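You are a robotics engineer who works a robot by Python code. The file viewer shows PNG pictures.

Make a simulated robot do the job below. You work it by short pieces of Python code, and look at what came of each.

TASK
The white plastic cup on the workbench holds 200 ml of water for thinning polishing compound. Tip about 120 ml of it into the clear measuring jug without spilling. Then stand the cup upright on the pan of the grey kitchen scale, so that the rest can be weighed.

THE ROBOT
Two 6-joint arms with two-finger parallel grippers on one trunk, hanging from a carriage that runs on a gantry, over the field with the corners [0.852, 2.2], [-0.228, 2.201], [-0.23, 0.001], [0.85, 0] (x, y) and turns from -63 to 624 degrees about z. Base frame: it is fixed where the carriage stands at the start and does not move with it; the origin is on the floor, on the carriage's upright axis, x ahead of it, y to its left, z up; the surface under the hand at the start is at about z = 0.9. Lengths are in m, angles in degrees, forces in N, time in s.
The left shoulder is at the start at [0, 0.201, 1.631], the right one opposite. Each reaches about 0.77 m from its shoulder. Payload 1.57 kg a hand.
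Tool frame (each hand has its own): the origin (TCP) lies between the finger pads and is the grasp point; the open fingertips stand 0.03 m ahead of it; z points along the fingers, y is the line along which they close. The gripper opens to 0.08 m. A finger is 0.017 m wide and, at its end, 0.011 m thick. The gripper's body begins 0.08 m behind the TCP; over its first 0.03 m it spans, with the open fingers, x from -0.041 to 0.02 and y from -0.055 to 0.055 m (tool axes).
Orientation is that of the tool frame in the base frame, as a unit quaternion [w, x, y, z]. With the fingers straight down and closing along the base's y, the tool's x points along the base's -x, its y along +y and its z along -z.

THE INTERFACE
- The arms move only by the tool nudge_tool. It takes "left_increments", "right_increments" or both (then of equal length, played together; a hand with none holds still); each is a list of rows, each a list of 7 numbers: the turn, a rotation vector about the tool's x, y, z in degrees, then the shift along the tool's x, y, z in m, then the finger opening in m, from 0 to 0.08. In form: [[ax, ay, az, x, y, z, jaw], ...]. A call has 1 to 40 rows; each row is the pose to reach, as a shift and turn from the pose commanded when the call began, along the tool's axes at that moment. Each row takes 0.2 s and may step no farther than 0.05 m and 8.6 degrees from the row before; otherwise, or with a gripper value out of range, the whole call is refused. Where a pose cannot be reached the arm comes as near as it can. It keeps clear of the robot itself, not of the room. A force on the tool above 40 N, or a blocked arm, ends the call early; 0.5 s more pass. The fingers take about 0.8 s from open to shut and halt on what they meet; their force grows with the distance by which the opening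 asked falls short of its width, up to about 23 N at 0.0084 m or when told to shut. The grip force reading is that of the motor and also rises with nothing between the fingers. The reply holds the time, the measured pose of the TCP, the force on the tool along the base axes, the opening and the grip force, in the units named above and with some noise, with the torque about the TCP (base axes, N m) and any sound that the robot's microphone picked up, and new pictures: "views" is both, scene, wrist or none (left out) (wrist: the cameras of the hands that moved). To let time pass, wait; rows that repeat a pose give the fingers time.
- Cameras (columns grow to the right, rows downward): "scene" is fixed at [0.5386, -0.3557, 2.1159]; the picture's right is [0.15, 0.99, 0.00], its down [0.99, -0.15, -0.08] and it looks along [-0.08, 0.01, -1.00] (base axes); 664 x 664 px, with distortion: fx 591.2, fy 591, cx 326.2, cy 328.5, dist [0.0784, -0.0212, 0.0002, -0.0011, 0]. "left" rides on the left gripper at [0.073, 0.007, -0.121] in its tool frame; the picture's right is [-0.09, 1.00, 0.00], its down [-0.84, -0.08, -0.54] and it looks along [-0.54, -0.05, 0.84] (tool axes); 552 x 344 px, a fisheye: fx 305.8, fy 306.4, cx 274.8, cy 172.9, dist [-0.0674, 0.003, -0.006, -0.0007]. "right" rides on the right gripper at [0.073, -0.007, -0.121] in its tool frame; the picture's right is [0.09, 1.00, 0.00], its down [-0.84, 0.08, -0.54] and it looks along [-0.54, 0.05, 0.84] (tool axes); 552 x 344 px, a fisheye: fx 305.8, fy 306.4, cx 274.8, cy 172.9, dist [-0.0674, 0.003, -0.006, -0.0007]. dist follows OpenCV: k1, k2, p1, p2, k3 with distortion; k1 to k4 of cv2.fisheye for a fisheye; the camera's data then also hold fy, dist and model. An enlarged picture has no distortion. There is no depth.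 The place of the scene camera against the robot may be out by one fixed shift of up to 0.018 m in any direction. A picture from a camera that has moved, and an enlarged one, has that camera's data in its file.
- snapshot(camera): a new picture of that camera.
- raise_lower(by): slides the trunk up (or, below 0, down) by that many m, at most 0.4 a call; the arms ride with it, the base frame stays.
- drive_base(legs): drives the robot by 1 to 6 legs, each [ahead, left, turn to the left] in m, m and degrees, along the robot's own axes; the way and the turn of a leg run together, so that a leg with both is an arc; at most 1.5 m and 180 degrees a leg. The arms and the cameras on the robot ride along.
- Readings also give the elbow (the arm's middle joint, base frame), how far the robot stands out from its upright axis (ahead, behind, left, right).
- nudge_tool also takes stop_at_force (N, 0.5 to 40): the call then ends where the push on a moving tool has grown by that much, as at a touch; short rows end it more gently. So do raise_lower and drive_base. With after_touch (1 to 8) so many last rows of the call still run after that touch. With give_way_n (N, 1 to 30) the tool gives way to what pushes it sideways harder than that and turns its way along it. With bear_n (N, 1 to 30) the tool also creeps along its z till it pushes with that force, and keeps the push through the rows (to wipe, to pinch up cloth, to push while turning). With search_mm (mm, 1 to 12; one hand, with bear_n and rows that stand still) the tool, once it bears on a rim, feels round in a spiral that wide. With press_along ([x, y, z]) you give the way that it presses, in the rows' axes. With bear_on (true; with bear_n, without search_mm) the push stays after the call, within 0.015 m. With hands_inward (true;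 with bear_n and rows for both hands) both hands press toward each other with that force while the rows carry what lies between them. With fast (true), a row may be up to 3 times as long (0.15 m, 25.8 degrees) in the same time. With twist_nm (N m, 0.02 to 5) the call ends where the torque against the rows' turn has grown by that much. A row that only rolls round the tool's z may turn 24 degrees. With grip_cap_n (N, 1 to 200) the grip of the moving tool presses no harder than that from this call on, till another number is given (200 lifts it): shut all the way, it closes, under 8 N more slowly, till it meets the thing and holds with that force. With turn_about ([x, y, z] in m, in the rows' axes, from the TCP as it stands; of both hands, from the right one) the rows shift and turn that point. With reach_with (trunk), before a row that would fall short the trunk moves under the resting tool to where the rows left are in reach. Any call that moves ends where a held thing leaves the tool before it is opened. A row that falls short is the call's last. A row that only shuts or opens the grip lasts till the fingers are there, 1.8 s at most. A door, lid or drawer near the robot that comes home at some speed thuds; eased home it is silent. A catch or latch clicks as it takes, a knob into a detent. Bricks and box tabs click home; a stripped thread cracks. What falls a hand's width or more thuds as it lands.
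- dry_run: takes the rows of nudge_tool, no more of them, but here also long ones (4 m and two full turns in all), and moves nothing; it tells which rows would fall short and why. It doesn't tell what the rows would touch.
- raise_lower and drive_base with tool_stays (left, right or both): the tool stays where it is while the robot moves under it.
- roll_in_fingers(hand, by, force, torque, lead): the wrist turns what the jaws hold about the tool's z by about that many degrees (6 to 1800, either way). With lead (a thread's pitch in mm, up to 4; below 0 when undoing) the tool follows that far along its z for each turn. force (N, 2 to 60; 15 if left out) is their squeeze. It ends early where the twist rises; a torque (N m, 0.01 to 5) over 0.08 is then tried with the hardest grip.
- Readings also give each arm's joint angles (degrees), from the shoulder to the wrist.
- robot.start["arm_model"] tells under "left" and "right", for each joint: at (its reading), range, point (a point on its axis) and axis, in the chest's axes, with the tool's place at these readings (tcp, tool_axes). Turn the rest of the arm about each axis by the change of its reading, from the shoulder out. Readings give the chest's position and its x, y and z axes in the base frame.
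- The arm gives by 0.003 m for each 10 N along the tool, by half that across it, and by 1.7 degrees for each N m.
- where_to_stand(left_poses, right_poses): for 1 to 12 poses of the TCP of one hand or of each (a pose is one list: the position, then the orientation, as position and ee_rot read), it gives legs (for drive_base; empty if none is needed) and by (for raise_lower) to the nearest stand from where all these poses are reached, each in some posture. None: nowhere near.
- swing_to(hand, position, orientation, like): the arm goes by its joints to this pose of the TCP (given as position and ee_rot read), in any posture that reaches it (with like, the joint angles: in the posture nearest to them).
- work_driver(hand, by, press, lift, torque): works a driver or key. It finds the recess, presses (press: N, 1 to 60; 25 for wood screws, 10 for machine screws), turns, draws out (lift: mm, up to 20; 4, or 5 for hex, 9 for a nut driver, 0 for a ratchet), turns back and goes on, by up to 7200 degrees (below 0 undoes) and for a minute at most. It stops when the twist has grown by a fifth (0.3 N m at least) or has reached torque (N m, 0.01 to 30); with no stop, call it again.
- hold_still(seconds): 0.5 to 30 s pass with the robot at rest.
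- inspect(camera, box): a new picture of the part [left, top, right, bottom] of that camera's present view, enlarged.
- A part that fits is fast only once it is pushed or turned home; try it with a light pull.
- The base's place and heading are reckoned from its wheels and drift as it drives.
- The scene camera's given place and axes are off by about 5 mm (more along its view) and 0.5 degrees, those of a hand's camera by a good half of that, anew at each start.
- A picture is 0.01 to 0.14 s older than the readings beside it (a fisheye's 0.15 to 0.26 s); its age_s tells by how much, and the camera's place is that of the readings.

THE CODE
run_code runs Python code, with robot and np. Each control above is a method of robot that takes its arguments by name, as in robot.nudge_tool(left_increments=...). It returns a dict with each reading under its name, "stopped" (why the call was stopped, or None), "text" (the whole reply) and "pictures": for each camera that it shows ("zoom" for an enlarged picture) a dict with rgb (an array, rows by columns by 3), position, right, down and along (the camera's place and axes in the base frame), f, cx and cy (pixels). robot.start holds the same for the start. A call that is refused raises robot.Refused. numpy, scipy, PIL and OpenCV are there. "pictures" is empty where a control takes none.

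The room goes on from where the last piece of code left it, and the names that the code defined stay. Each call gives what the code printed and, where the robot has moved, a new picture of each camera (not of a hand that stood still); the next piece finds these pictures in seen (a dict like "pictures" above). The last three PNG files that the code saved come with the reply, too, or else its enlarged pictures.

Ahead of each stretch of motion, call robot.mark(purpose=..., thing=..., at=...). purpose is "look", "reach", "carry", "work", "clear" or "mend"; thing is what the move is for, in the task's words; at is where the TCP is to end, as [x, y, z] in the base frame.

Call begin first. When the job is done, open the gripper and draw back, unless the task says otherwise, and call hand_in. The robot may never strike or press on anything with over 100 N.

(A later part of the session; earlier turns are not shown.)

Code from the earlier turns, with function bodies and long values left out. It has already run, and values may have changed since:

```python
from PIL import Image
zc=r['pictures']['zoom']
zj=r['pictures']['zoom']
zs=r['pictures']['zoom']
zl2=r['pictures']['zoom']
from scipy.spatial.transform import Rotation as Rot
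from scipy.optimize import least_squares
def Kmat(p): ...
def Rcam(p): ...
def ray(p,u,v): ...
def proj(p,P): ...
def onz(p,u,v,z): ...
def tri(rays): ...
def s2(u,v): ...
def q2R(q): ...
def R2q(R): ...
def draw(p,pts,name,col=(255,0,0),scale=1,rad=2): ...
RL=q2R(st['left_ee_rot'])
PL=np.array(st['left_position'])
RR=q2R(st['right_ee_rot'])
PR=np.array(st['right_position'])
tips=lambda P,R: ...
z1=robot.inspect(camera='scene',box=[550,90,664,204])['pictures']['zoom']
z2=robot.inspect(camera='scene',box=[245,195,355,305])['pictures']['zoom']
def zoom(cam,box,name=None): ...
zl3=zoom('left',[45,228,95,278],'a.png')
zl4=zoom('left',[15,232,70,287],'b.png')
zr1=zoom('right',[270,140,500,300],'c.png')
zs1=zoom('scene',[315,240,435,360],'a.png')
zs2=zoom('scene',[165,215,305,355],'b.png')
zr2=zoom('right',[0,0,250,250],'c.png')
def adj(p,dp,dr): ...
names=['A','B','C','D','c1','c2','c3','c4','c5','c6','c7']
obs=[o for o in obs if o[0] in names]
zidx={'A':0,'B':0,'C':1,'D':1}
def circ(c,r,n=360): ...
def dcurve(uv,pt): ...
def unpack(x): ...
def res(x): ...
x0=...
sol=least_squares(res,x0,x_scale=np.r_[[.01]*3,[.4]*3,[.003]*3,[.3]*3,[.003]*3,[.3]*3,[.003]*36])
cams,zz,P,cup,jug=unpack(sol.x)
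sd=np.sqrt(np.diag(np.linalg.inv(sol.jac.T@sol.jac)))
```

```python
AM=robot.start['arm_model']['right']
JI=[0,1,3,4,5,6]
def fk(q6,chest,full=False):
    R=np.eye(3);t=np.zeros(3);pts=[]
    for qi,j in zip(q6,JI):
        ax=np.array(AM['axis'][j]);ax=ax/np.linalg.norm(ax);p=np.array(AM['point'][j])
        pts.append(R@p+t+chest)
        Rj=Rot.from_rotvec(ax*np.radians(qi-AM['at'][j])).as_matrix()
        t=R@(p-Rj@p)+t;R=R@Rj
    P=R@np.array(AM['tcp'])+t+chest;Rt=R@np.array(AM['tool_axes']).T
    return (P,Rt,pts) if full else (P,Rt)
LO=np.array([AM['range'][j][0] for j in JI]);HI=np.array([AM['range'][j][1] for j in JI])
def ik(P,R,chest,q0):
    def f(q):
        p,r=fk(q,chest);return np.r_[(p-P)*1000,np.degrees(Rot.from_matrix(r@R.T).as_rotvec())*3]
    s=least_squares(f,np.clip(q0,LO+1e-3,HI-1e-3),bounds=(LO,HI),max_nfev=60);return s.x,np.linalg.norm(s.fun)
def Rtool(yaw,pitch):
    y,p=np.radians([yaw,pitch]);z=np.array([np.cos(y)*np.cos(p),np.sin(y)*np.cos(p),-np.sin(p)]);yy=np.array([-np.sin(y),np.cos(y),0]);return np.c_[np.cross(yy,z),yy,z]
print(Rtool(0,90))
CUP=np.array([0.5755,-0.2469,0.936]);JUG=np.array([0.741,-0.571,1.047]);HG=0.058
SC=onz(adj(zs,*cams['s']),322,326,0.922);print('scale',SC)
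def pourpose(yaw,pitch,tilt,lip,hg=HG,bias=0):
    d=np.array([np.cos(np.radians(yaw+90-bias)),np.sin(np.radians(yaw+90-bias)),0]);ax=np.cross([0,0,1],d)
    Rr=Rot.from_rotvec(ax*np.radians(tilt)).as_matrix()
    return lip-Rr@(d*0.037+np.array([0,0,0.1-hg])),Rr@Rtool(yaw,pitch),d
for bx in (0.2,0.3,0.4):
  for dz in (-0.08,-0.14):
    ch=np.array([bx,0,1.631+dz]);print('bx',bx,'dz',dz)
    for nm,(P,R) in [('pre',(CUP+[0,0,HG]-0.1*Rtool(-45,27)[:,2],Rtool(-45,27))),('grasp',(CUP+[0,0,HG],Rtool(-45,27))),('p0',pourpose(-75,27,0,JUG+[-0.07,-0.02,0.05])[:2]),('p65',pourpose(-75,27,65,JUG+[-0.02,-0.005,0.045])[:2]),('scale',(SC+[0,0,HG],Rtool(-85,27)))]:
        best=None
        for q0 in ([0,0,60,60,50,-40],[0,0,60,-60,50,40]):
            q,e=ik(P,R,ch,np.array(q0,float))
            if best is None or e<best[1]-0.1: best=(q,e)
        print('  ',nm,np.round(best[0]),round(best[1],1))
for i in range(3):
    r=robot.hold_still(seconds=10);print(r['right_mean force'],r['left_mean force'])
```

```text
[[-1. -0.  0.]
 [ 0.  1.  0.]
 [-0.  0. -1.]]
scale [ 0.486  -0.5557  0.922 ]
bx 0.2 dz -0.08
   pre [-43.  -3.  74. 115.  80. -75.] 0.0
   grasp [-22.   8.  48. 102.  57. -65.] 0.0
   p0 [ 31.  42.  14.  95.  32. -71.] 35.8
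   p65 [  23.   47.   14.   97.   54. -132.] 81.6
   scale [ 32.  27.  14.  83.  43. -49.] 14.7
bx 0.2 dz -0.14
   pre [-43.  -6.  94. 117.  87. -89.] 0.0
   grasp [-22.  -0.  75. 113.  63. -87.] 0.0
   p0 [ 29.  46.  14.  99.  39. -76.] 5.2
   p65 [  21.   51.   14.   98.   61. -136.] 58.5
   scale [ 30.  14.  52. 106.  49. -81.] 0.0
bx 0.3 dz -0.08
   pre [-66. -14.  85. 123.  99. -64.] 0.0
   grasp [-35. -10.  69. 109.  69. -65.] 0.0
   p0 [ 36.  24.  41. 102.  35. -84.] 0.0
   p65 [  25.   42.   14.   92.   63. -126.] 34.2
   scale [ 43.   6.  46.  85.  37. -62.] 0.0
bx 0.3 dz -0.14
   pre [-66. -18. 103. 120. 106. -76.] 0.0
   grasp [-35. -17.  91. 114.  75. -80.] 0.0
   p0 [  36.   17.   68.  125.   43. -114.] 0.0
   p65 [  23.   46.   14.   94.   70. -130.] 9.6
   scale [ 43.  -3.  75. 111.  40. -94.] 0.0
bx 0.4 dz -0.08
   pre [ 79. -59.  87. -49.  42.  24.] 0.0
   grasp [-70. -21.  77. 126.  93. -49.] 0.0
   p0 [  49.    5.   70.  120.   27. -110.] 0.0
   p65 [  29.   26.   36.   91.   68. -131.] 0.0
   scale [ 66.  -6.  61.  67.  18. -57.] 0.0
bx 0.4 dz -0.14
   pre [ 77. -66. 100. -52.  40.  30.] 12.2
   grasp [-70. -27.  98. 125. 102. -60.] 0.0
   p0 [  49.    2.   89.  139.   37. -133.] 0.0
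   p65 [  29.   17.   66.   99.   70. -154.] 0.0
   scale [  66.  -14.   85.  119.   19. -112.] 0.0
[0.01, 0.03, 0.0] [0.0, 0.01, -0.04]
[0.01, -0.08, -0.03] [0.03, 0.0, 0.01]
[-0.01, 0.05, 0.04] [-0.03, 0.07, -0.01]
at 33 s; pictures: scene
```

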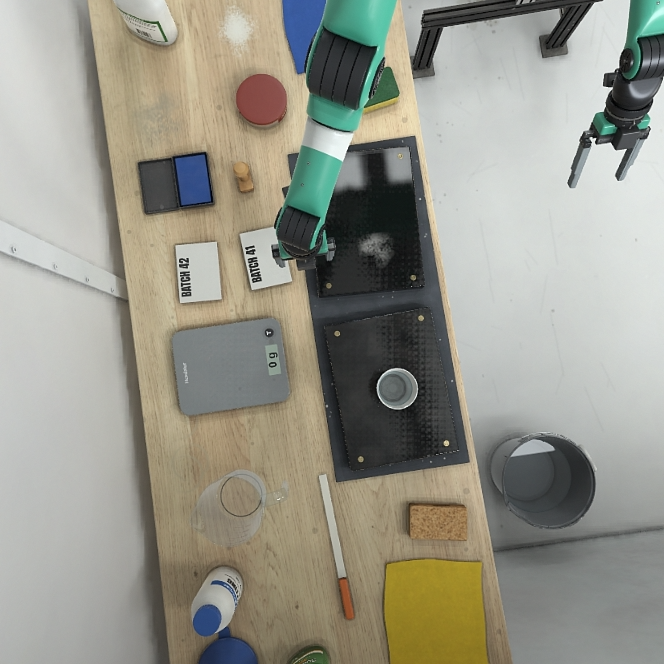

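```python
TH=27
for bx,dz,yg,yp,ys in [(0.30,-0.11,-20,-55,-75),(0.33,-0.10,-20,-55,-80),(0.33,-0.10,-25,-62,-85),(0.28,-0.12,-20,-50,-75)]:
    ch=np.array([bx,0,1.631+dz]);print(bx,dz,yg,yp,ys)
    d=pourpose(yp,TH,0,JUG)[2]
    q=np.array([0,0,60,60,50,-40.])
    for nm,(P,R) in [('pre',(CUP+[0,0,HG]-0.11*Rtool(yg,TH)[:,2],Rtool(yg,TH))),('grasp',(CUP+[0,0,HG],Rtool(yg,TH))),('lift',(CUP+[0,-0.05,HG+0.06],Rtool(yg-5,TH))),('mid',(np.array([0.6,-0.45,1.08]),Rtool((yg+yp)/2-5,TH))),('p0',pourpose(yp,TH,0,JUG-0.07*d+[0,0,0.06])[:2]),('p40',pourpose(yp,TH,40,JUG-0.025*d+[0,0,0.055])[:2]),('p65',pourpose(yp,TH,65,JUG-0.02*d+[0,0,0.045])[:2]),('above',(SC+[0,0,HG+0.06],Rtool(ys,TH))),('scale',(SC+[0,0,HG],Rtool(ys,TH))),('back',(SC+[0,0,HG]-0.1*Rtool(ys,TH)[:,2],Rtool(ys,TH)))]:
        q,e=ik(P,R,ch,q)
        print('  ',nm,P,np.round(q),round(e,1))
```

```text
0.3 -0.11 -20 -55 -75
   pre [ 0.4834 -0.2134  1.0439] [  85.  -53.  107.   80.  -55. -118.] 0.0
   grasp [ 0.5755 -0.2469  0.994 ] [-14. -26.  89.  97.  30. -81.] 0.0
   lift [ 0.5755 -0.2969  1.054 ] [   8.  -31.  107.  132.   21. -126.] 0.0
   mid [ 0.6  -0.45  1.08] [  36.  -15.  103.  164.   27. -163.] 3.2
   p0 [ 0.6534 -0.6324  1.065 ] [  48.   20.   58.  159.   16. -156.] 0.0
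   p40 [ 0.6752 -0.6171  1.0936] [  34.   26.   50.  105.   37. -136.] 0.0
   p65 [ 0.6806 -0.6133  1.1078] [  30.   36.   24.   79.   50. -128.] 0.0
   above [ 0.486  -0.5557  1.04  ] [  50.   -9.   89.  129.   29. -121.] 0.0
   scale [ 0.486  -0.5557  0.98  ] [ 50.  -3.  67.  97.  22. -86.] 0.0
   back [ 0.4629 -0.4697  1.0254] [ 35. -22.  95. 113.  39. -97.] 0.0
0.33 -0.1 -20 -55 -80
   pre [ 0.4834 -0.2134  1.0439] [ 57. -53. 103. -78.  34.  57.] 0.0
   grasp [ 0.5755 -0.2469  0.994 ] [-20. -29.  87.  92.  35. -71.] 0.0
   lift [ 0.5755 -0.2969  1.054 ] [  11.  -35.  106.  125.   15. -120.] 0.0
   mid [ 0.6  -0.45  1.08] [  39.  -19.  103.  164.   22. -163.] 8.6
   p0 [ 0.6534 -0.6324  1.065 ] [  52.   16.   61.  164.   15. -163.] 2.9
   p40 [ 0.6752 -0.6171  1.0936] [  37.   20.   57.  107.   35. -139.] 0.0
   p65 [ 0.6806 -0.6133  1.1078] [  32.   27.   40.   83.   47. -136.] 0.0
   above [ 0.486  -0.5557  1.04  ] [  53.  -10.   88.  123.   29. -113.] 0.0
   scale [ 0.486  -0.5557  0.98  ] [ 53.  -4.  65.  91.  24. -78.] 0.0
   back [ 0.4705 -0.468   1.0254] [ 34. -22.  93. 109.  43. -90.] 0.0
0.33 -0.1 -25 -62 -85
   pre [ 0.4867 -0.2055  1.0439] [  72.  -56.  102.   97.  -41. -126.] 0.0
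   grasp [ 0.5755 -0.2469  0.994 ] [-30. -27.  86. 100.  48. -71.] 0.0
   lift [ 0.5755 -0.2969  1.054 ] [  -2.  -34.  106.  113.   31. -100.] 0.0
   mid [ 0.6  -0.45  1.08] [  36.  -18.  104.  154.   26. -151.] 0.0
   p0 [ 0.6465 -0.6212  1.065 ] [  48.   14.   65.  142.   21. -137.] 0.0
   p40 [ 0.6701 -0.6087  1.0936] [  34.   22.   53.  104.   45. -133.] 0.0
   p65 [ 0.6759 -0.6056  1.1078] [  29.   33.   28.   84.   57. -130.] 0.0
   above [ 0.486  -0.5557  1.04  ] [  48.   -9.   86.  118.   37. -105.] 0.0
   scale [ 0.486  -0.5557  0.98  ] [ 48.  -2.  63.  95.  32. -77.] 0.0
   back [ 0.4782 -0.467   1.0254] [ 27. -19.  90. 110.  53. -86.] 0.0
0.28 -0.12 -20 -50 -75
   pre [ 0.4834 -0.2134  1.0439] [-75. -37. 109. 117.  86. -72.] 0.0
   grasp [ 0.5755 -0.2469  0.994 ] [-11. -24.  90. 104.  28. -90.] 0.0
   lift [ 0.5755 -0.2969  1.054 ] [   6.  -28.  108.  137.   25. -131.] 0.0
   mid [ 0.6  -0.45  1.08] [  34.  -12.  103.  164.   29. -163.] 6.2
   p0 [ 0.659  -0.6398  1.065 ] [  48.   25.   51.  164.   14. -163.] 5.5
   p40 [ 0.6795 -0.6226  1.0936] [  35.   28.   48.  107.   32. -140.] 0.0
   p65 [ 0.6845 -0.6184  1.1078] [  31.   38.   24.   76.   45. -128.] 0.0
   above [ 0.486  -0.5557  1.04  ] [  47.   -7.   90.  129.   33. -120.] 0.0
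   scale [ 0.486  -0.5557  0.98  ] [ 47.  -2.  69. 103.  26. -91.] 0.0
   back [ 0.4629 -0.4697  1.0254] [ 30. -19.  96. 115.  44. -99.] 0.0
at 33 s; pictures: none, as the robot has not moved
```

```python
TH=25
for bx,dz,yg,yp,ys in [(0.32,-0.11,-45,-68,-88),(0.34,-0.10,-42,-68,-88)]:
    ch=np.array([bx,0,1.631+dz]);print(bx,dz,yg,yp,ys)
    d=pourpose(yp,TH,0,JUG)[2];h=np.array([np.cos(np.radians(yg)),np.sin(np.radians(yg)),0])
    q=np.array([-60,-14,85,120,95,-60.])
    for nm,(P,R) in [('pre',(CUP+[0,0,HG+0.025]-0.10*h,Rtool(yg,TH))),('grasp',(CUP+[0,0,HG],Rtool(yg,TH))),('lift',(CUP+[0,-0.05,HG+0.06],Rtool(yg-5,TH))),('mid',(np.array([0.6,-0.45,1.07]),Rtool((yg+yp)/2-5,TH))),('p0',pourpose(yp,TH,0,JUG-0.07*d+[0,0,0.06])[:2]),('p40',pourpose(yp,TH,40,JUG-0.025*d+[0,0,0.055])[:2]),('p65',pourpose(yp,TH,65,JUG-0.02*d+[0,0,0.045])[:2]),('above',(SC+[0,0,HG+0.06],Rtool(ys,TH))),('scale',(SC+[0,0,HG],Rtool(ys,TH))),('back',(SC+[0,0,HG]-0.1*Rtool(ys,TH)[:,2],Rtool(ys,TH)))]:
        q,e=ik(P,R,ch,q);pts=fk(q,ch,True)[2]
        print('  ',nm,P,np.round(q),round(e,1),'elbow',pts[2],'wrist',pts[4])
r=robot.where_to_stand(right_poses=[list(map(float,P))+R2q(R) for P,R in [(CUP+[0,0,HG],Rtool(-45,TH)),pourpose(-68,TH,65,JUG-0.02*d+[0,0,0.045])[:2],(SC+[0,0,HG],Rtool(-88,TH))]]);print(r['text'])
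```

```text
0.32 -0.11 -45 -68 -88
   pre [ 0.5048 -0.1762  1.019 ] [-76. -14.  86. 125. 108. -59.] 0.0 elbow [ 0.3104 -0.2391  1.2191] wrist [ 0.3606 -0.032   1.1141]
   grasp [ 0.5755 -0.2469  0.994 ] [-41. -16.  80. 111.  76. -68.] 0.0 elbow [ 0.282  -0.2327  1.2205] wrist [ 0.4313 -0.1027  1.0891]
   lift [ 0.5755 -0.2969  1.054 ] [-25. -23. 101. 113.  72. -85.] 0.0 elbow [ 0.2421 -0.2365  1.2288] wrist [ 0.4444 -0.1407  1.1491]
   mid [ 0.6  -0.45  1.07] [  21.  -13.   98.  122.   43. -111.] 0.0 elbow [ 0.287  -0.1867  1.2184] wrist [ 0.5027 -0.2708  1.1651]
   p0 [ 0.6418 -0.6111  1.065 ] [  42.   14.   66.  124.   29. -116.] 0.0 elbow [ 0.3984 -0.2707  1.2353] wrist [ 0.5654 -0.422   1.1601]
   p40 [ 0.6665 -0.6011  1.0936] [  30.   25.   49.  102.   52. -127.] 0.0 elbow [ 0.4586 -0.28    1.2618] wrist [ 0.6468 -0.3891  1.1664]
   p65 [ 0.6727 -0.5986  1.1078] [  27.   41.   14.   84.   63. -123.] 2.1 elbow [ 0.5188 -0.2993  1.3127] wrist [ 0.6737 -0.377   1.1503]
   above [ 0.486  -0.5557  1.04  ] [ 44.  -7.  85. 114.  44. -99.] 0.0 elbow [ 0.3177 -0.1974  1.2164] wrist [ 0.4789 -0.3519  1.1351]
   scale [ 0.486  -0.5557  0.98  ] [ 44.  -1.  62.  95.  39. -74.] 0.0 elbow [ 0.3418 -0.2205  1.2178] wrist [ 0.4789 -0.3519  1.0751]
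   back [ 0.4828 -0.4652  1.0223] [ 22. -15.  88. 109.  62. -83.] 0.0 elbow [ 0.2765 -0.1823  1.22  ] wrist [ 0.4757 -0.2614  1.1173]
0.34 -0.1 -42 -68 -88
   pre [ 0.5012 -0.18    1.019 ] [-86. -16.  85. 130. 112. -52.] 0.0 elbow [ 0.3369 -0.2502  1.2306] wrist [ 0.3496 -0.0435  1.1141]
   grasp [ 0.5755 -0.2469  0.994 ] [-47. -19.  79. 112.  77. -63.] 0.0 elbow [ 0.2947 -0.2477  1.2336] wrist [ 0.4239 -0.1105  1.0891]
   lift [ 0.5755 -0.2969  1.054 ] [-28. -27. 101. 111.  70. -81.] 0.0 elbow [ 0.2453 -0.2505  1.2459] wrist [ 0.4364 -0.1478  1.1491]
   mid [ 0.6  -0.45  1.07] [  25.  -16.   98.  121.   37. -111.] 0.0 elbow [ 0.2913 -0.1768  1.2311] wrist [ 0.498  -0.2734  1.1651]
   p0 [ 0.6418 -0.6111  1.065 ] [  45.   12.   67.  124.   26. -117.] 0.0 elbow [ 0.4064 -0.2651  1.241 ] wrist [ 0.5654 -0.422   1.1601]
   p40 [ 0.6665 -0.6011  1.0936] [  32.   22.   53.  102.   51. -128.] 0.0 elbow [ 0.4617 -0.2748  1.262 ] wrist [ 0.6468 -0.3891  1.1664]
   p65 [ 0.6727 -0.5986  1.1078] [  28.   34.   26.   85.   62. -128.] 0.0 elbow [ 0.5128 -0.2909  1.2973] wrist [ 0.6762 -0.3773  1.148 ]
   above [ 0.486  -0.5557  1.04  ] [ 48.  -9.  84. 112.  39. -98.] 0.0 elbow [ 0.3312 -0.1899  1.2266] wrist [ 0.4789 -0.3519  1.1351]
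   scale [ 0.486  -0.5557  0.98  ] [ 48.  -2.  60.  90.  36. -70.] 0.0 elbow [ 0.356  -0.2171  1.2273] wrist [ 0.4789 -0.3519  1.0751]
   back [ 0.4828 -0.4652  1.0223] [ 24. -17.  87. 107.  58. -80.] 0.0 elbow [ 0.2864 -0.1752  1.2321] wrist [ 0.4757 -0.2614  1.1173]
legs: [[0.3759, -0.0004, 0.0]]
by: -0.3
at 33 s; pictures: scene
```

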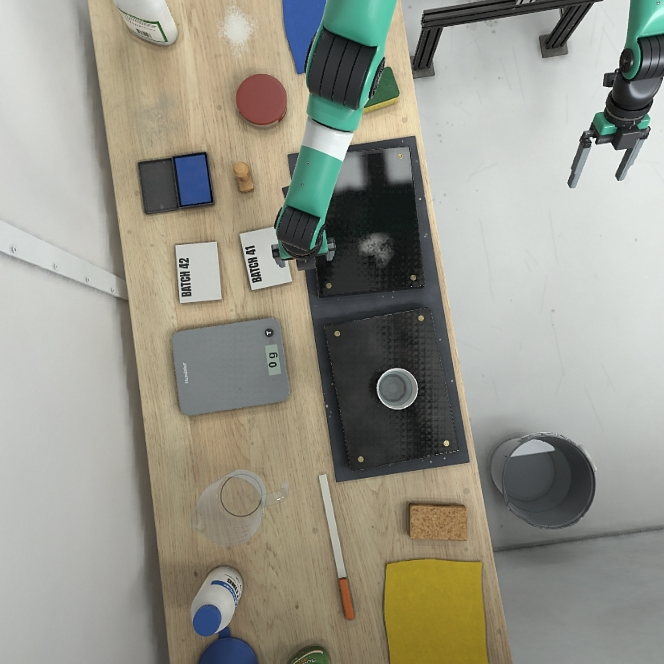

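```python
bx,dz,yg,yp,ys=0.32,-0.13,-45,-64,-85
ch=np.array([bx,0,1.631+dz]);d=pourpose(yp,TH,0,JUG)[2];h=np.array([np.cos(np.radians(yg)),np.sin(np.radians(yg)),0])
q=np.array([-60,-14,85,120,95,-60.]);Q={}
for nm,(P,R) in [('pre',(CUP+[0,0,HG+0.025]-0.085*h,Rtool(yg,TH))),('grasp',(CUP+[0,0,HG],Rtool(yg,TH))),('lift',(CUP+[0,-0.05,HG+0.05],Rtool(yg-5,TH))),('mid',(np.array([0.6,-0.45,1.06]),Rtool(-62,TH))),('p0',pourpose(yp,TH,0,JUG-0.07*d+[0,0,0.06])[:2]),('p40',pourpose(yp,TH,40,JUG-0.025*d+[0,0,0.055])[:2]),('p65',pourpose(yp,TH,65,JUG-0.02*d+[0,0,0.045])[:2]),('above',(SC+[0,0,HG+0.06],Rtool(ys,TH))),('scale',(SC+[0,0,HG],Rtool(ys,TH))),('back',(SC+[0,0,HG]-0.1*Rtool(ys,TH)[:,2],Rtool(ys,TH)))]:
    q,e=ik(P,R,ch,q);Q[nm]=q
    print('  ',nm,P,np.round(q),round(e,1))
q0=np.array([AM['at'][j] for j in JI]);ch0=np.array([0.001,0.0009,1.6312])
HP=np.array([[0,.05,.03],[0,-.05,.03],[.1,0,-.11],[.1,0,-.15],[-.04,.055,-.08],[-.04,-.055,-.08]])
for s in np.linspace(0,1,11):
    P,R=fk(q0+(Q['pre']-q0)*s,ch0);print(round(s,1),P,R[:,2],'lowest',(HP@R.T+P)[:,2].min().round(3))
```

```text
pre [ 0.5154 -0.1868  1.019 ] [-72. -17.  93. 122. 108. -65.] 0.0
   grasp [ 0.5755 -0.2469  0.994 ] [-41. -18.  87. 112.  78. -73.] 0.0
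   lift [ 0.5755 -0.2969  1.044 ] [-25. -23. 104. 113.  73. -88.] 0.0
   mid [ 0.6  -0.45  1.06] [  21.  -13.  101.  123.   46. -113.] 0.0
   p0 [ 0.6448 -0.6179  1.065 ] [  45.   13.   72.  140.   27. -135.] 0.0
   p40 [ 0.6688 -0.6062  1.0936] [  32.   22.   61.  108.   48. -139.] 0.0
   p65 [ 0.6748 -0.6033  1.1078] [  28.   29.   44.   91.   57. -143.] 0.0
   above [ 0.486  -0.5557  1.04  ] [  46.   -9.   92.  120.   41. -109.] 0.0
   scale [ 0.486  -0.5557  0.98  ] [ 46.  -5.  72. 102.  36. -85.] 0.0
   back [ 0.4781 -0.4655  1.0223] [ 24. -19.  96. 111.  58. -89.] 0.0
0.0 [ 0.3096 -0.3773  1.    ] [-0.0001 -0.0001 -1.    ] lowest 0.97
0.1 [ 0.401  -0.3118  1.0064] [ 0.3486  0.0135 -0.9372] lowest 0.977
0.2 [ 0.4647 -0.242   1.0378] [ 0.6338  0.0502 -0.7718] lowest 1.013
0.3 [ 0.4962 -0.1801  1.0834] [ 0.8304  0.0696 -0.5528] lowest 1.061
0.4 [ 0.4975 -0.1352  1.1305] [ 0.9407  0.042  -0.3367] lowest 1.073
0.5 [ 0.475  -0.1112  1.1677] [ 0.9838 -0.041  -0.1743] lowest 1.089
0.6 [ 0.4361 -0.1065  1.1878] [ 0.9814 -0.1654 -0.0979] lowest 1.101
0.7 [ 0.3861 -0.1157  1.1895] [ 0.9456 -0.3047 -0.1138] lowest 1.106
0.8 [ 0.328  -0.1334  1.1771] [ 0.8776 -0.4348 -0.2018] lowest 1.105
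0.9 [ 0.2636 -0.1569  1.16  ] [ 0.7743 -0.5452 -0.3213] lowest 1.102
1.0 [ 0.1964 -0.1859  1.1492] [ 0.6409 -0.6409 -0.4226] lowest 1.105
at 33 s; pictures: none, as the robot has not moved
```

```python
def rows_from(P0,R0,poses,jaw):
    out=[]
    jaws=np.broadcast_to(jaw,(len(poses),))
    for (P,R),j in zip(poses,jaws):
        out.append([*map(float,np.degrees(Rot.from_matrix(R0.T@R).as_rotvec())),*map(float,R0.T@(P-P0)),float(j)])
    return out
def steps(P0,R0,poses):
    a=[(P0,R0)]+list(poses)
    return np.array([[np.linalg.norm(a[i+1][0]-a[i][0]),np.degrees(Rot.from_matrix(a[i][1].T@a[i+1][1]).magnitude())] for i in range(len(poses))])
def pose(r): return np.array(r['right_position']),q2R(r['right_ee_rot'])
ease=lambda s:s*s*(3-2*s)
qa,qb=q0,Q['pre'];Pa,Ra=fk(qa,ch0);Pb,Rb=fk(qb,ch0)
def jpath(c,s):
    c=c.reshape(2,6);return qa+(qb-qa)*s+c[0]*np.sin(np.pi*s)+c[1]*np.sin(2*np.pi*s)
ss=np.linspace(0,1,17)
def f(c):
    qs=np.array([jpath(c,s) for s in ss]);ps=[fk(q,ch0) for q in qs];r=[]
    for i in range(16):
        r+=list((ps[i+1][0]-ps[i][0])*900)+list(np.degrees(Rot.from_matrix(ps[i][1].T@ps[i+1][1]).as_rotvec())*1.0)+list((qs[i+1]-qs[i])*0.5)
    r+=list((np.maximum(0,qs-HI+1)+np.maximum(0,LO+0.4-qs)).ravel()*10)
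    return np.array(r)
c=least_squares(f,np.zeros(12)).x
N=22
sN=[0.5*ease(s)+0.5*s for s in np.linspace(0,1,N+1)[1:]]
poses1=[fk(jpath(c,s),ch0) for s in sN]
for s,(P,R) in zip(sN,poses1): print(np.round(jpath(c,s)),P,R[:,2],(HP@R.T+P)[:,2].min().round(3))
print(steps(Pa,Ra,poses1).max(0))
rows1=rows_from(Pa,Ra,poses1,0.08)
print(robot.dry_run(right_increments=rows1)['text'])
```

```text
[ 32.  27.  28.   5. -52. -33.] [ 0.3083 -0.3725  0.99  ] [ 0.0781  0.0252 -0.9966] 0.959
[ 34.  22.  33.  10. -49. -37.] [ 0.3068 -0.3673  0.9813] [ 0.1745  0.0422 -0.9837] 0.949
[ 36.  17.  39.  17. -45. -42.] [ 0.3055 -0.362   0.9761] [ 0.2843  0.0428 -0.9578] 0.944
[ 37.  11.  45.  24. -40. -47.] [ 0.3046 -0.3562  0.9758] [ 0.3995  0.0219 -0.9165] 0.945
[ 38.   5.  51.  31. -35. -51.] [ 0.304  -0.3496  0.9813] [ 0.5098 -0.0213 -0.86  ] 0.952
[ 37.  -1.  57.  39. -28. -56.] [ 0.3033 -0.3415  0.9918] [ 0.6055 -0.0818 -0.7917] 0.966
[ 34.  -6.  62.  47. -20. -59.] [ 0.3015 -0.3316  1.0056] [ 0.6795 -0.1508 -0.718 ] 0.983
[ 28. -11.  66.  56. -11. -62.] [ 0.2976 -0.3197  1.0202] [ 0.7301 -0.2192 -0.6472] 1.0
[ 21. -15.  69.  64.  -0. -64.] [ 0.2908 -0.3068  1.0333] [ 0.7597 -0.2806 -0.5866] 1.015
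[ 11. -18.  71.  71.  11. -64.] [ 0.2818 -0.2942  1.0436] [ 0.7739 -0.333  -0.5388] 1.019
[ -0. -20.  72.  78.  23. -64.] [ 0.2719 -0.2829  1.0519] [ 0.7792 -0.3771 -0.5006] 1.02
[-12. -21.  73.  85.  35. -63.] [ 0.2628 -0.2733  1.0598] [ 0.7812 -0.4152 -0.4663] 1.023
[-24. -21.  73.  91.  47. -62.] [ 0.2558 -0.2646  1.0687] [ 0.7826 -0.4487 -0.4314] 1.026
[-35. -21.  74.  96.  58. -62.] [ 0.2505 -0.2555  1.0793] [ 0.7831 -0.4789 -0.3967] 1.031
[-44. -21.  76. 101.  68. -61.] [ 0.2458 -0.2456  1.091 ] [ 0.7802 -0.5069 -0.3667] 1.038
[-52. -20.  78. 106.  76. -61.] [ 0.2405 -0.2352  1.1027] [ 0.7714 -0.5338 -0.3464] 1.047
[-58. -20.  80. 109.  84. -61.] [ 0.2342 -0.2248  1.1137] [ 0.7562 -0.5597 -0.3389] 1.057
[-62. -19.  83. 113.  90. -62.] [ 0.227  -0.215   1.1234] [ 0.7355 -0.5837 -0.344 ] 1.067
[-66. -18.  86. 116.  96. -63.] [ 0.2192 -0.2061  1.1318] [ 0.7112 -0.6044 -0.3589] 1.078
[-68. -18.  89. 118. 100. -64.] [ 0.2112 -0.1982  1.1389] [ 0.6859 -0.6208 -0.3795] 1.088
[-70. -17.  91. 120. 104. -65.] [ 0.2034 -0.1914  1.1446] [ 0.6618 -0.6328 -0.4019] 1.097
[-72. -17.  93. 122. 108. -65.] [ 0.1964 -0.1859  1.1492] [ 0.6409 -0.6409 -0.4226] 1.105
[0.0195 7.7863]
every row is in reach
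at 33 s; pictures: scene
```

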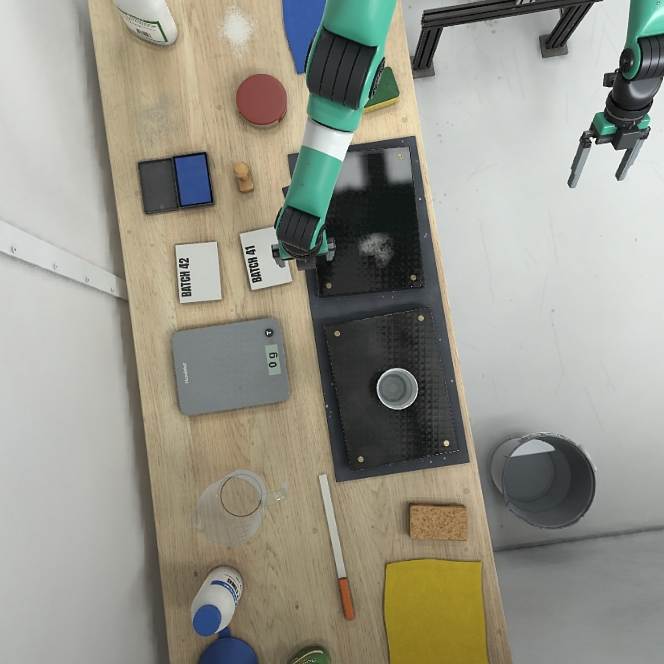

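```python
def f2(c):
    r=list(f(c))
    for s in ss[1:-1]:
        P,R=fk(jpath(c,s),ch0); r.append(3000*max(0,Pa[2]+(Pb[2]-Pa[2])*s*0.9-P[2]))
    return np.array(r)
c=least_squares(f2,c).x
poses1=[fk(jpath(c,s),ch0) for s in sN]
for s,(P,R) in zip(sN,poses1): print(np.round(jpath(c,s)),P,R[:,2],(HP@R.T+P)[:,2].min().round(3))
print(steps(Pa,Ra,poses1).max(0))
rows1=rows_from(Pa,Ra,poses1,0.08)
print(robot.dry_run(right_increments=rows1)['text'])
```

```text
[ 32.  28.  29.   3. -55. -32.] [ 0.3145 -0.3791  0.9998] [ 0.0616  0.0175 -0.9979] 0.969
[ 33.  25.  36.   7. -55. -34.] [ 0.3199 -0.3811  1.002 ] [ 0.139   0.0337 -0.9897] 0.97
[ 35.  21.  43.  12. -55. -37.] [ 0.3255 -0.3825  1.0073] [ 0.23    0.0453 -0.9721] 0.975
[ 37.  16.  51.  17. -55. -40.] [ 0.3307 -0.3821  1.0161] [ 0.3304  0.0502 -0.9425] 0.984
[ 39.  12.  59.  23. -54. -43.] [ 0.3351 -0.3786  1.0281] [ 0.4346  0.0474 -0.8994] 0.996
[ 40.   7.  66.  28. -51. -46.] [ 0.3385 -0.3708  1.0421] [ 0.536   0.0376 -0.8434] 1.011
[ 40.   2.  72.  34. -48. -49.] [ 0.3409 -0.3584  1.0565] [ 0.6287  0.0216 -0.7773] 1.028
[ 38.  -3.  77.  40. -43. -52.] [ 0.3419 -0.342   1.0697] [ 0.7081 -0.0005 -0.7061] 1.043
[ 35.  -8.  80.  46. -36. -54.] [ 0.3406 -0.3233  1.08  ] [ 0.7713 -0.0303 -0.6358] 1.055
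[ 31. -13.  82.  52. -27. -56.] [ 0.336  -0.3048  1.0868] [ 0.8169 -0.0703 -0.5724] 1.064
[ 25. -16.  83.  58. -17. -58.] [ 0.3278 -0.289   1.0905] [ 0.8456 -0.1222 -0.5196] 1.063
[ 17. -19.  83.  64.  -5. -60.] [ 0.3166 -0.2782  1.0926] [ 0.8594 -0.1859 -0.4762] 1.058
[  8. -21.  82.  70.   8. -61.] [ 0.3042 -0.2729  1.0954] [ 0.8613 -0.2581 -0.4376] 1.054
[ -1. -23.  82.  76.  21. -62.] [ 0.2931 -0.2716  1.1008] [ 0.8541 -0.3336 -0.3989] 1.053
[-11. -23.  82.  83.  35. -63.] [ 0.2844 -0.271   1.1092] [ 0.8398 -0.4062 -0.3603] 1.056
[-22. -23.  83.  89.  48. -63.] [ 0.2777 -0.2678  1.1192] [ 0.819  -0.471  -0.3278] 1.061
[-32. -22.  84.  96.  60. -64.] [ 0.2709 -0.2596  1.1287] [ 0.7926 -0.525  -0.3102] 1.068
[-42. -21.  86. 102.  72. -64.] [ 0.2618 -0.2465  1.1362] [ 0.7622 -0.5669 -0.3125] 1.076
[-51. -20.  88. 108.  83. -65.] [ 0.249  -0.2301  1.1411] [ 0.7299 -0.597  -0.3328] 1.084
[-59. -19.  90. 114.  93. -65.] [ 0.2327 -0.2131  1.1443] [ 0.6976 -0.6175 -0.3635] 1.091
[-66. -18.  92. 118. 101. -65.] [ 0.2144 -0.1978  1.1468] [ 0.6672 -0.6311 -0.3957] 1.099
[-72. -17.  93. 122. 108. -65.] [ 0.1964 -0.1859  1.1492] [ 0.6409 -0.6409 -0.4226] 1.105
[0.024 6.679]
every row is in reach
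at 33 s; pictures: scene
```

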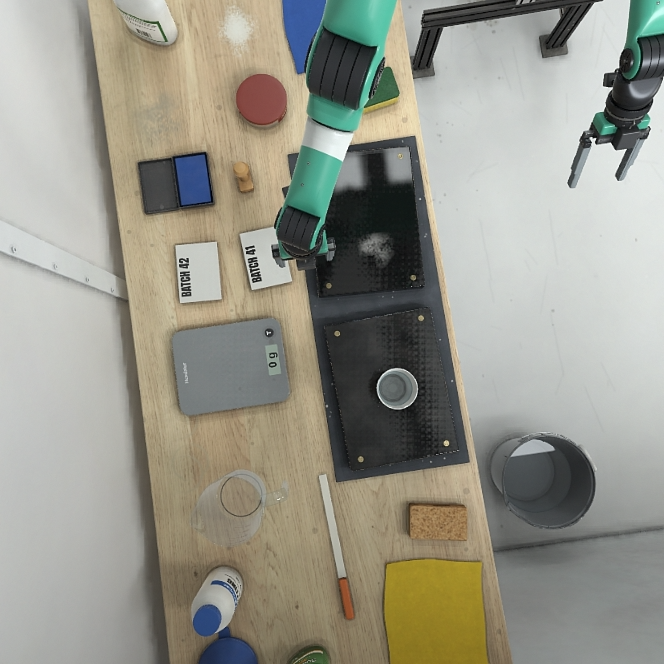

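```python
AS=lambda p:adj(p,*cams['s']);AR=lambda p:adj(p,*cams['r']);AL=lambda p:adj(p,*cams['l'])
print('T',tri([ray(AS(zs2),491.5,557),ray(AR(zr2),381,500)]))
print('disp',tri([ray(AS(zs),515,297),ray(AL(zl2),63,108)]))
robot.mark(purpose='reach',thing='white plastic cup',at=[0.5755,-0.2469,0.994])
r=robot.nudge_tool(right_increments=rows1,views='both');print(r['text'])
```

```text
T (array([ 0.4315, -0.4683,  0.9209]), [0.0024, 0.0024])
disp (array([ 0.4849, -0.4716,  0.9183]), [0.0012, 0.0012])
t: 38.0
left_position: [0.2293, 0.1987, 1.0009]
left_ee_rot: [0.248, 0.0, 0.969, 0.0]
left_wrist_force: [-0.1, 0.3, 0.4]
left_wrist_torque: [0.0, 0.0, 0.0]
left_grip_width: 0.0799
left_gripper_force: 0.1
left_joint angles: [-0.5, -20.0, 0.0, 82.6, -0.4, -33.9, 0.8]
left_elbow: [-0.0758, 0.2035, 1.3317]
right_position: [0.1963, -0.1859, 1.151]
right_ee_rot: [0.497, 0.323, 0.779, -0.203]
right_wrist_force: [-0.3, 0.2, 0.7]
right_wrist_torque: [0.01, 0.0, 0.01]
right_grip_width: 0.0801
right_gripper_force: 0.0
right_joint angles: [-71.8, -17.0, 0.0, 93.8, 121.9, 107.5, -65.5]
right_elbow: [-0.0158, -0.2546, 1.3326]
right joints allow a turn about the tool's z of: [230.0, -100.0]
trunk travel left (down, up): [-0.631, 0.005]
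robot x, y, heading: [-0.0004, 0.0006, 0.1]
stands out: [0.297, 0.133, 0.263, 0.317]
chest position: [0.001, 0.0009, 1.6312]
chest axes: [[1.0, 0.0, 0.0], [0.0, 1.0, 0.0], [0.0, 0.0, 1.0]]
at 38 s; pictures: scene, right
```

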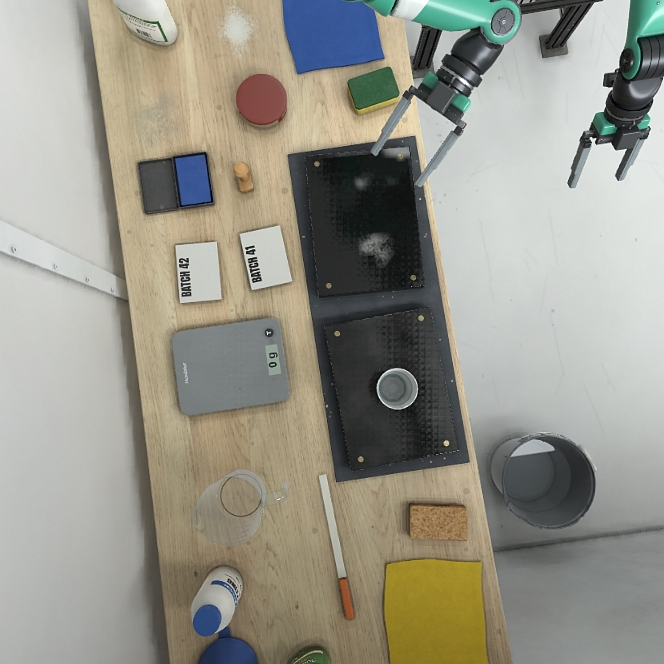

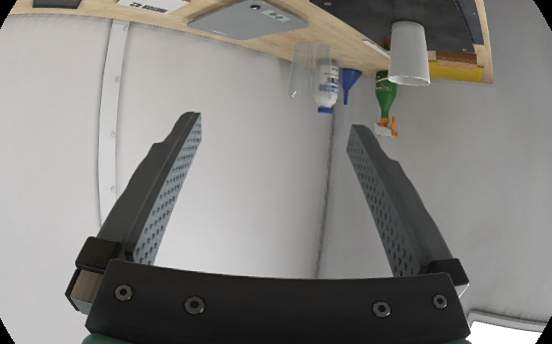

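```python
r1=r;R1=r['pictures']['right']
def cuppts(C,R=np.eye(3),rt=0.0369,rb=0.0285,H=0.1,n=40): return np.r_[circ([0,0,0],rb,n),circ([0,0,H],rt,n)]@R.T+C
def jugpts(J=JUG,n=50): return np.r_[circ(J,0.0599,n),circ(J-[0,0,0.1426],0.0491,n)]
zr3=zoom('right',[365,8,455,98]);draw(AR(zr3),cuppts(CUP),'a.png',rad=1)
zr4=zoom('right',[270,25,360,115]);draw(AR(zr4),jugpts(),'b.png',rad=1)
z3=zoom('scene',[360,80,475,195]);P1,Rr1=pose(r);draw(AS(z3),tips(P1,Rr1),'c.png')
```

```text
at 38 s; pictures: a.png, b.png, c.png
```

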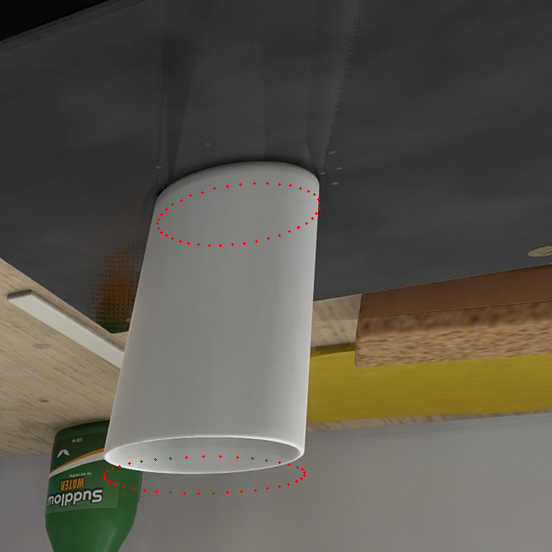

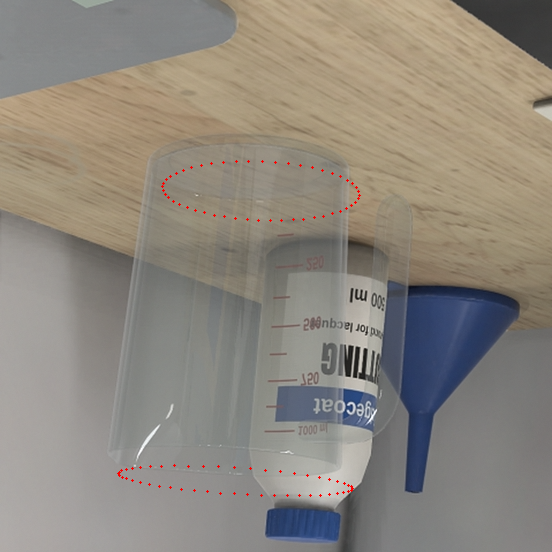

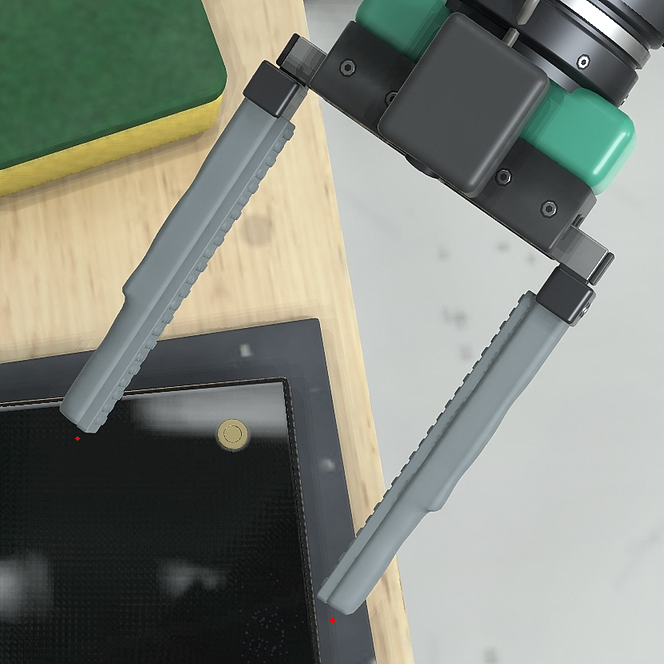

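```python
def adjc(p,dp,dr):
    q=dict(p);Rc=Rcam(p).T;R=Rc@Rot.from_rotvec(np.radians(dr)).as_matrix()
    q['position']=np.array(p['position'])+Rc@dp
    q['right'],q['down'],q['along']=R[:,0],R[:,1],R[:,2]
    return q
_adj0=adj
adj=adjc
def res2(x):
    r=list(res(x[:54]));cams,zz,P,cup,jug=unpack(x);A=lambda c,p:adj(adj(p,*cams[c]),np.zeros(3),x[54:57])
    r+=list(x[54:57]/0.1)
    cx,cy,h,rt,rb=cup
    top=circ([cx,cy,zz[1]+h],rt);bot=circ([cx,cy,zz[1]+0.001],rb)
    uv=proj(A('r',zr3),top);r+=[(uv[:,0].min()-104)/1.5,(uv[:,0].max()-305)/1.5,(uv[:,1].min()-435)/1.5,(uv[:,1].max()-473)/1.5]
    uv=proj(A('r',zr3),bot);r+=[(uv[:,0].min()-157)/2,(uv[:,0].max()-320)/2,(uv[:,1].min()-161)/2]
    jx,jy,jz,jh,jrt,jrb=jug
    top=circ([jx,jy,jz+jh],jrt);bot=circ([jx,jy,jz],jrb)
    uv=proj(A('r',zr4),bot);r+=[(uv[:,0].min()-150)/2,(uv[:,0].max()-348)/2,(uv[:,1].min()-135)/2]
    uv=proj(A('r',zr4),top);r+=[(uv[:,0].min()-108)/2,(uv[:,0].max()-342)/3,(uv[:,1].max()-475)/3]
    r+=list((proj(adj(z3,*cams['s']),tips(P1,Rr1))-[[77,428],[334,611]]).ravel()/8)
    return np.array(r)
x1=np.r_[sol.x,0,0,0];x1[:18]=0
sol2=least_squares(res2,x1,x_scale=np.r_[[.01]*3,[.4]*3,[.003]*3,[.3]*3,[.003]*3,[.3]*3,[.003]*36,[.1]*3])
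cams,zz,P,cup,jug=unpack(sol2.x)
print(cams,zz,cup,jug,sol2.x[54:],sep='\n');print(np.round(sol2.fun,1))
sd=np.sqrt(np.diag(np.linalg.inv(sol2.jac.T@sol2.jac)));print(sd[18:21],sd[43:])
print('T',tri([ray(AS(zs2),491.5,557),ray(AR(zr2),381,500)]))
print('disp',tri([ray(AS(zs),515,297),ray(AL(zl2),63,108)]))
print('handle top',tri([ray(AS(zj),500,300),ray(AR(zr4),375,437)]))
```

```text
{'s': (array([-0.014 , -0.0035,  0.0082]), array([-0.0243, -0.0233,  0.1901])), 'r': (array([-0.0005, -0.0015,  0.004 ]), array([-0.2224,  0.1919,  0.4923])), 'l': (array([ 0.0018, -0.003 ,  0.0024]), array([ 0.0019, -0.0306,  0.1214]))}
[0.9314 0.9313 0.9052]
[ 0.5767 -0.2463  0.0999  0.037   0.0286]
[ 0.7431 -0.5719  0.8983  0.1433  0.0602  0.0493]
[-0.0441  0.0092  0.0218]
[-1.2 -0.3  0.7 -0.1 -0.1  0.5 -0.2 -0.5  1.3 -0.7  0.6  1.6  0.6 -1.
  0.8  0.  -0.1  0.4 -0.  -0.1 -0.1 -0.   0.3  0.2 -0.3 -0.2  0.1 -0.1
  0.4  0.1  0.3  0.2 -0.   0.2 -0.3  0.1 -0.5 -0.1  0.7 -0.4 -0.6 -0.1
  0.3  0.6  0.1 -0.5 -0.3 -0.2  0.   0.4 -0.2 -0.6 -0.3  0.8  0.6  0.5
  0.1 -1.  -0.1  0.1 -0.1 -0.1 -0.1  0.2  0.2 -0.1  0.2  0.3  0.3 -0.6
  0.1  0.3 -0.   0.   0.8 -0.7 -1.2 -1.3 -0.9  0.1 -0.3  0.  -0.3 -0.3
 -0.4 -0.3  0.1 -0.  -0.   0.5 -0.7  0.4  0.1 -0.   0.2  0.8 -0.7 -0.2
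 -1.1  0.6 -0.   0.2  0.7 -0.3  1.  -0.4  0.1  0.2 -1.1  0.2 -0.2  0.2
 -0.4 -0.2  0.1  0.6  0.8  0.1 -0.2  0.5 -0.  -0.1  0.9 -0.2  0.6]
[0.0014 0.0014 0.0018] [0.0011 0.0011 0.0005 0.0002 0.0003 0.0018 0.0018 0.002  0.0011 0.0004
 0.0003 0.0889 0.0876 0.0929]
T (array([ 0.4321, -0.4688,  0.9159]), [0.0023, 0.0023])
disp (array([ 0.4859, -0.472 ,  0.9133]), [0.0012, 0.0012])
handle top (array([ 0.7363, -0.4843,  1.0326]), [0.0027, 0.0027])
at 38 s; pictures: none, as the robot has not moved
```

```python
CUP=np.array([0.5767,-0.2463,0.9313]);JUG=np.array([0.7431,-0.5719,1.042])
robot.mark(purpose='reach',thing='white plastic cup',at=[0.5767,-0.2463,0.989])
r=robot.drive_base(legs=[[0.32,0,0]]);print(r['text'])
P2,R2=pose(r)
z4=zoom('scene',[360,280,475,395]);draw(AS(z4),tips(P2,R2),'c.png')
```

```text
t: 40.3
left_position: [0.5486, 0.2003, 1.0001]
left_ee_rot: [0.248, -0.002, 0.969, 0.0]
left_wrist_force: [0.2, -0.4, 0.4]
left_wrist_torque: [-0.05, -0.01, -0.01]
left_grip_width: 0.0799
left_gripper_force: 0.0
left_joint angles: [-0.5, -20.0, 0.0, 82.6, -0.4, -33.9, 0.8]
left_elbow: [0.2485, 0.2004, 1.3352]
right_position: [0.5159, -0.1855, 1.1509]
right_ee_rot: [0.498, 0.323, 0.779, -0.204]
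right_wrist_force: [-0.7, -0.6, 0.1]
right_wrist_torque: [0.02, -0.01, 0.0]
right_grip_width: 0.0801
right_gripper_force: 0.1
right_joint angles: [-71.8, -16.9, 0.0, 93.8, 121.9, 107.6, -65.4]
right_elbow: [0.3016, -0.2513, 1.3352]
trunk travel left (down, up): [-0.631, 0.005]
robot x, y, heading: [0.3197, 0.0012, 0.3]
stands out: [0.297, 0.133, 0.263, 0.317]
chest position: [0.3197, 0.0004, 1.6305]
chest axes: [[1.0, 0.003, 0.0], [-0.003, 1.0, 0.0], [0.0, 0.0, 1.0]]
at 40 s; pictures: scene, right, left, c.png
```

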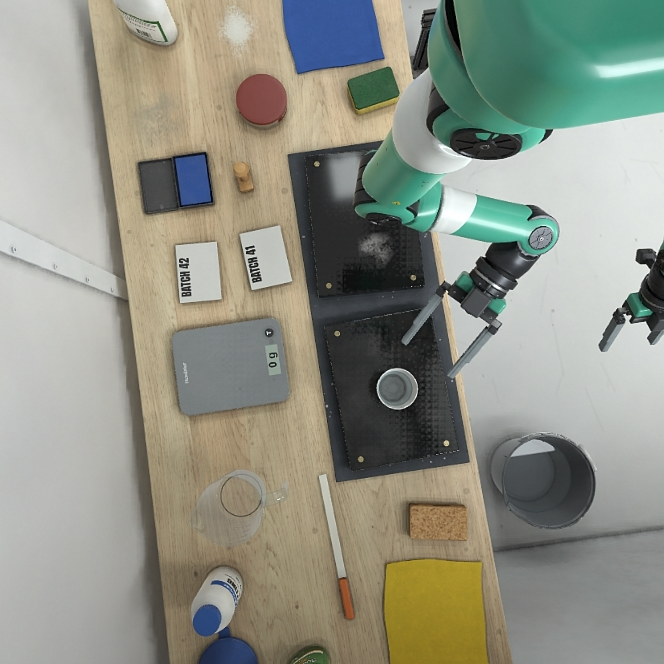

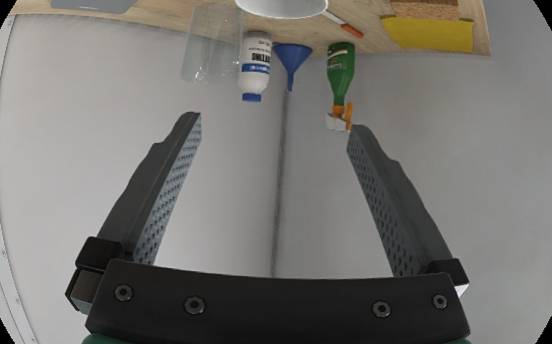

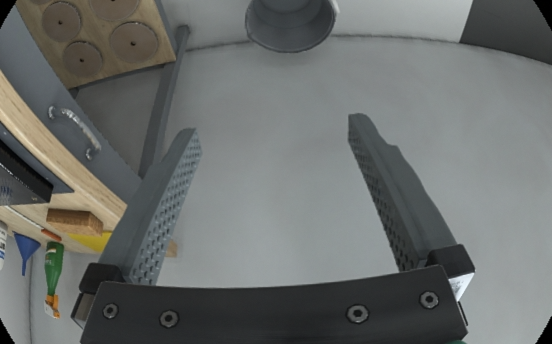

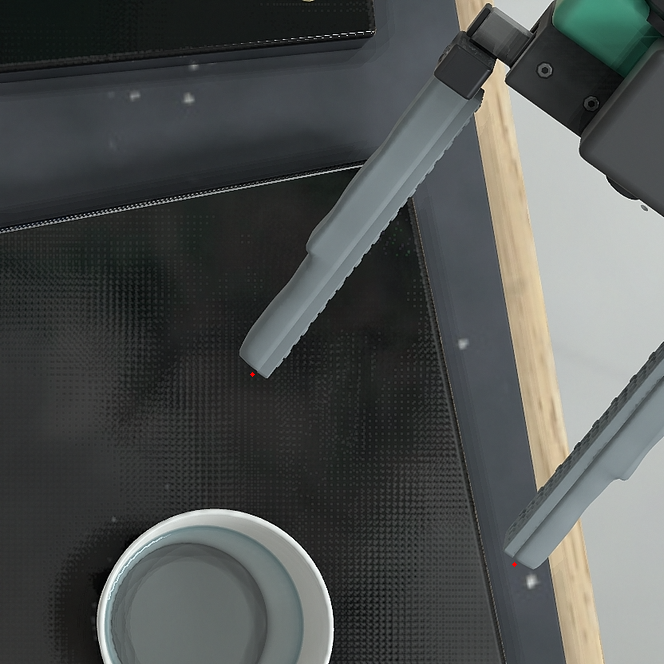

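```python
r=robot.raise_lower(by=-0.13);print(r['text'])
P2,R2=pose(r)
s=robot.snapshot(camera='right')['pictures']['right'];draw(AR(s),cuppts(CUP),'a.png',scale=2,rad=1)
zr5=zoom('right',[180,0,380,200]);Image.fromarray(zr5['rgb']).save('b.png')
z5=zoom('scene',[350,300,470,420]);draw(AS(z5),tips(P2,R2),'c.png')
```

```text
t: 42.4
left_position: [0.5499, 0.2013, 0.8699]
left_ee_rot: [0.248, -0.002, 0.969, 0.0]
left_wrist_force: [0.2, -0.8, -0.7]
left_wrist_torque: [0.01, -0.01, 0.02]
left_grip_width: 0.0799
left_gripper_force: 0.1
left_joint angles: [-0.5, -20.1, 0.0, 82.9, -0.3, -34.1, 0.7]
left_elbow: [0.2473, 0.2003, 1.2019]
right_position: [0.5172, -0.1846, 1.0222]
right_ee_rot: [0.498, 0.323, 0.779, -0.204]
right_wrist_force: [-0.3, -1.2, -0.6]
right_wrist_torque: [0.03, 0.01, -0.03]
right_grip_width: 0.0801
right_gripper_force: 0.0
right_joint angles: [-71.8, -17.0, 0.0, 94.1, 121.9, 107.6, -65.7]
right_elbow: [0.3024, -0.2539, 1.2023]
trunk travel left (down, up): [-0.501, 0.135]
robot x, y, heading: [0.3202, 0.0012, 0.3]
stands out: [0.297, 0.133, 0.263, 0.317]
chest position: [0.3209, 0.0015, 1.502]
chest axes: [[1.0, 0.0029, 0.0], [-0.0029, 1.0, 0.0], [0.0, 0.0, 1.0]]
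at 42 s; pictures: scene, right, left, a.png, b.png, c.png
```

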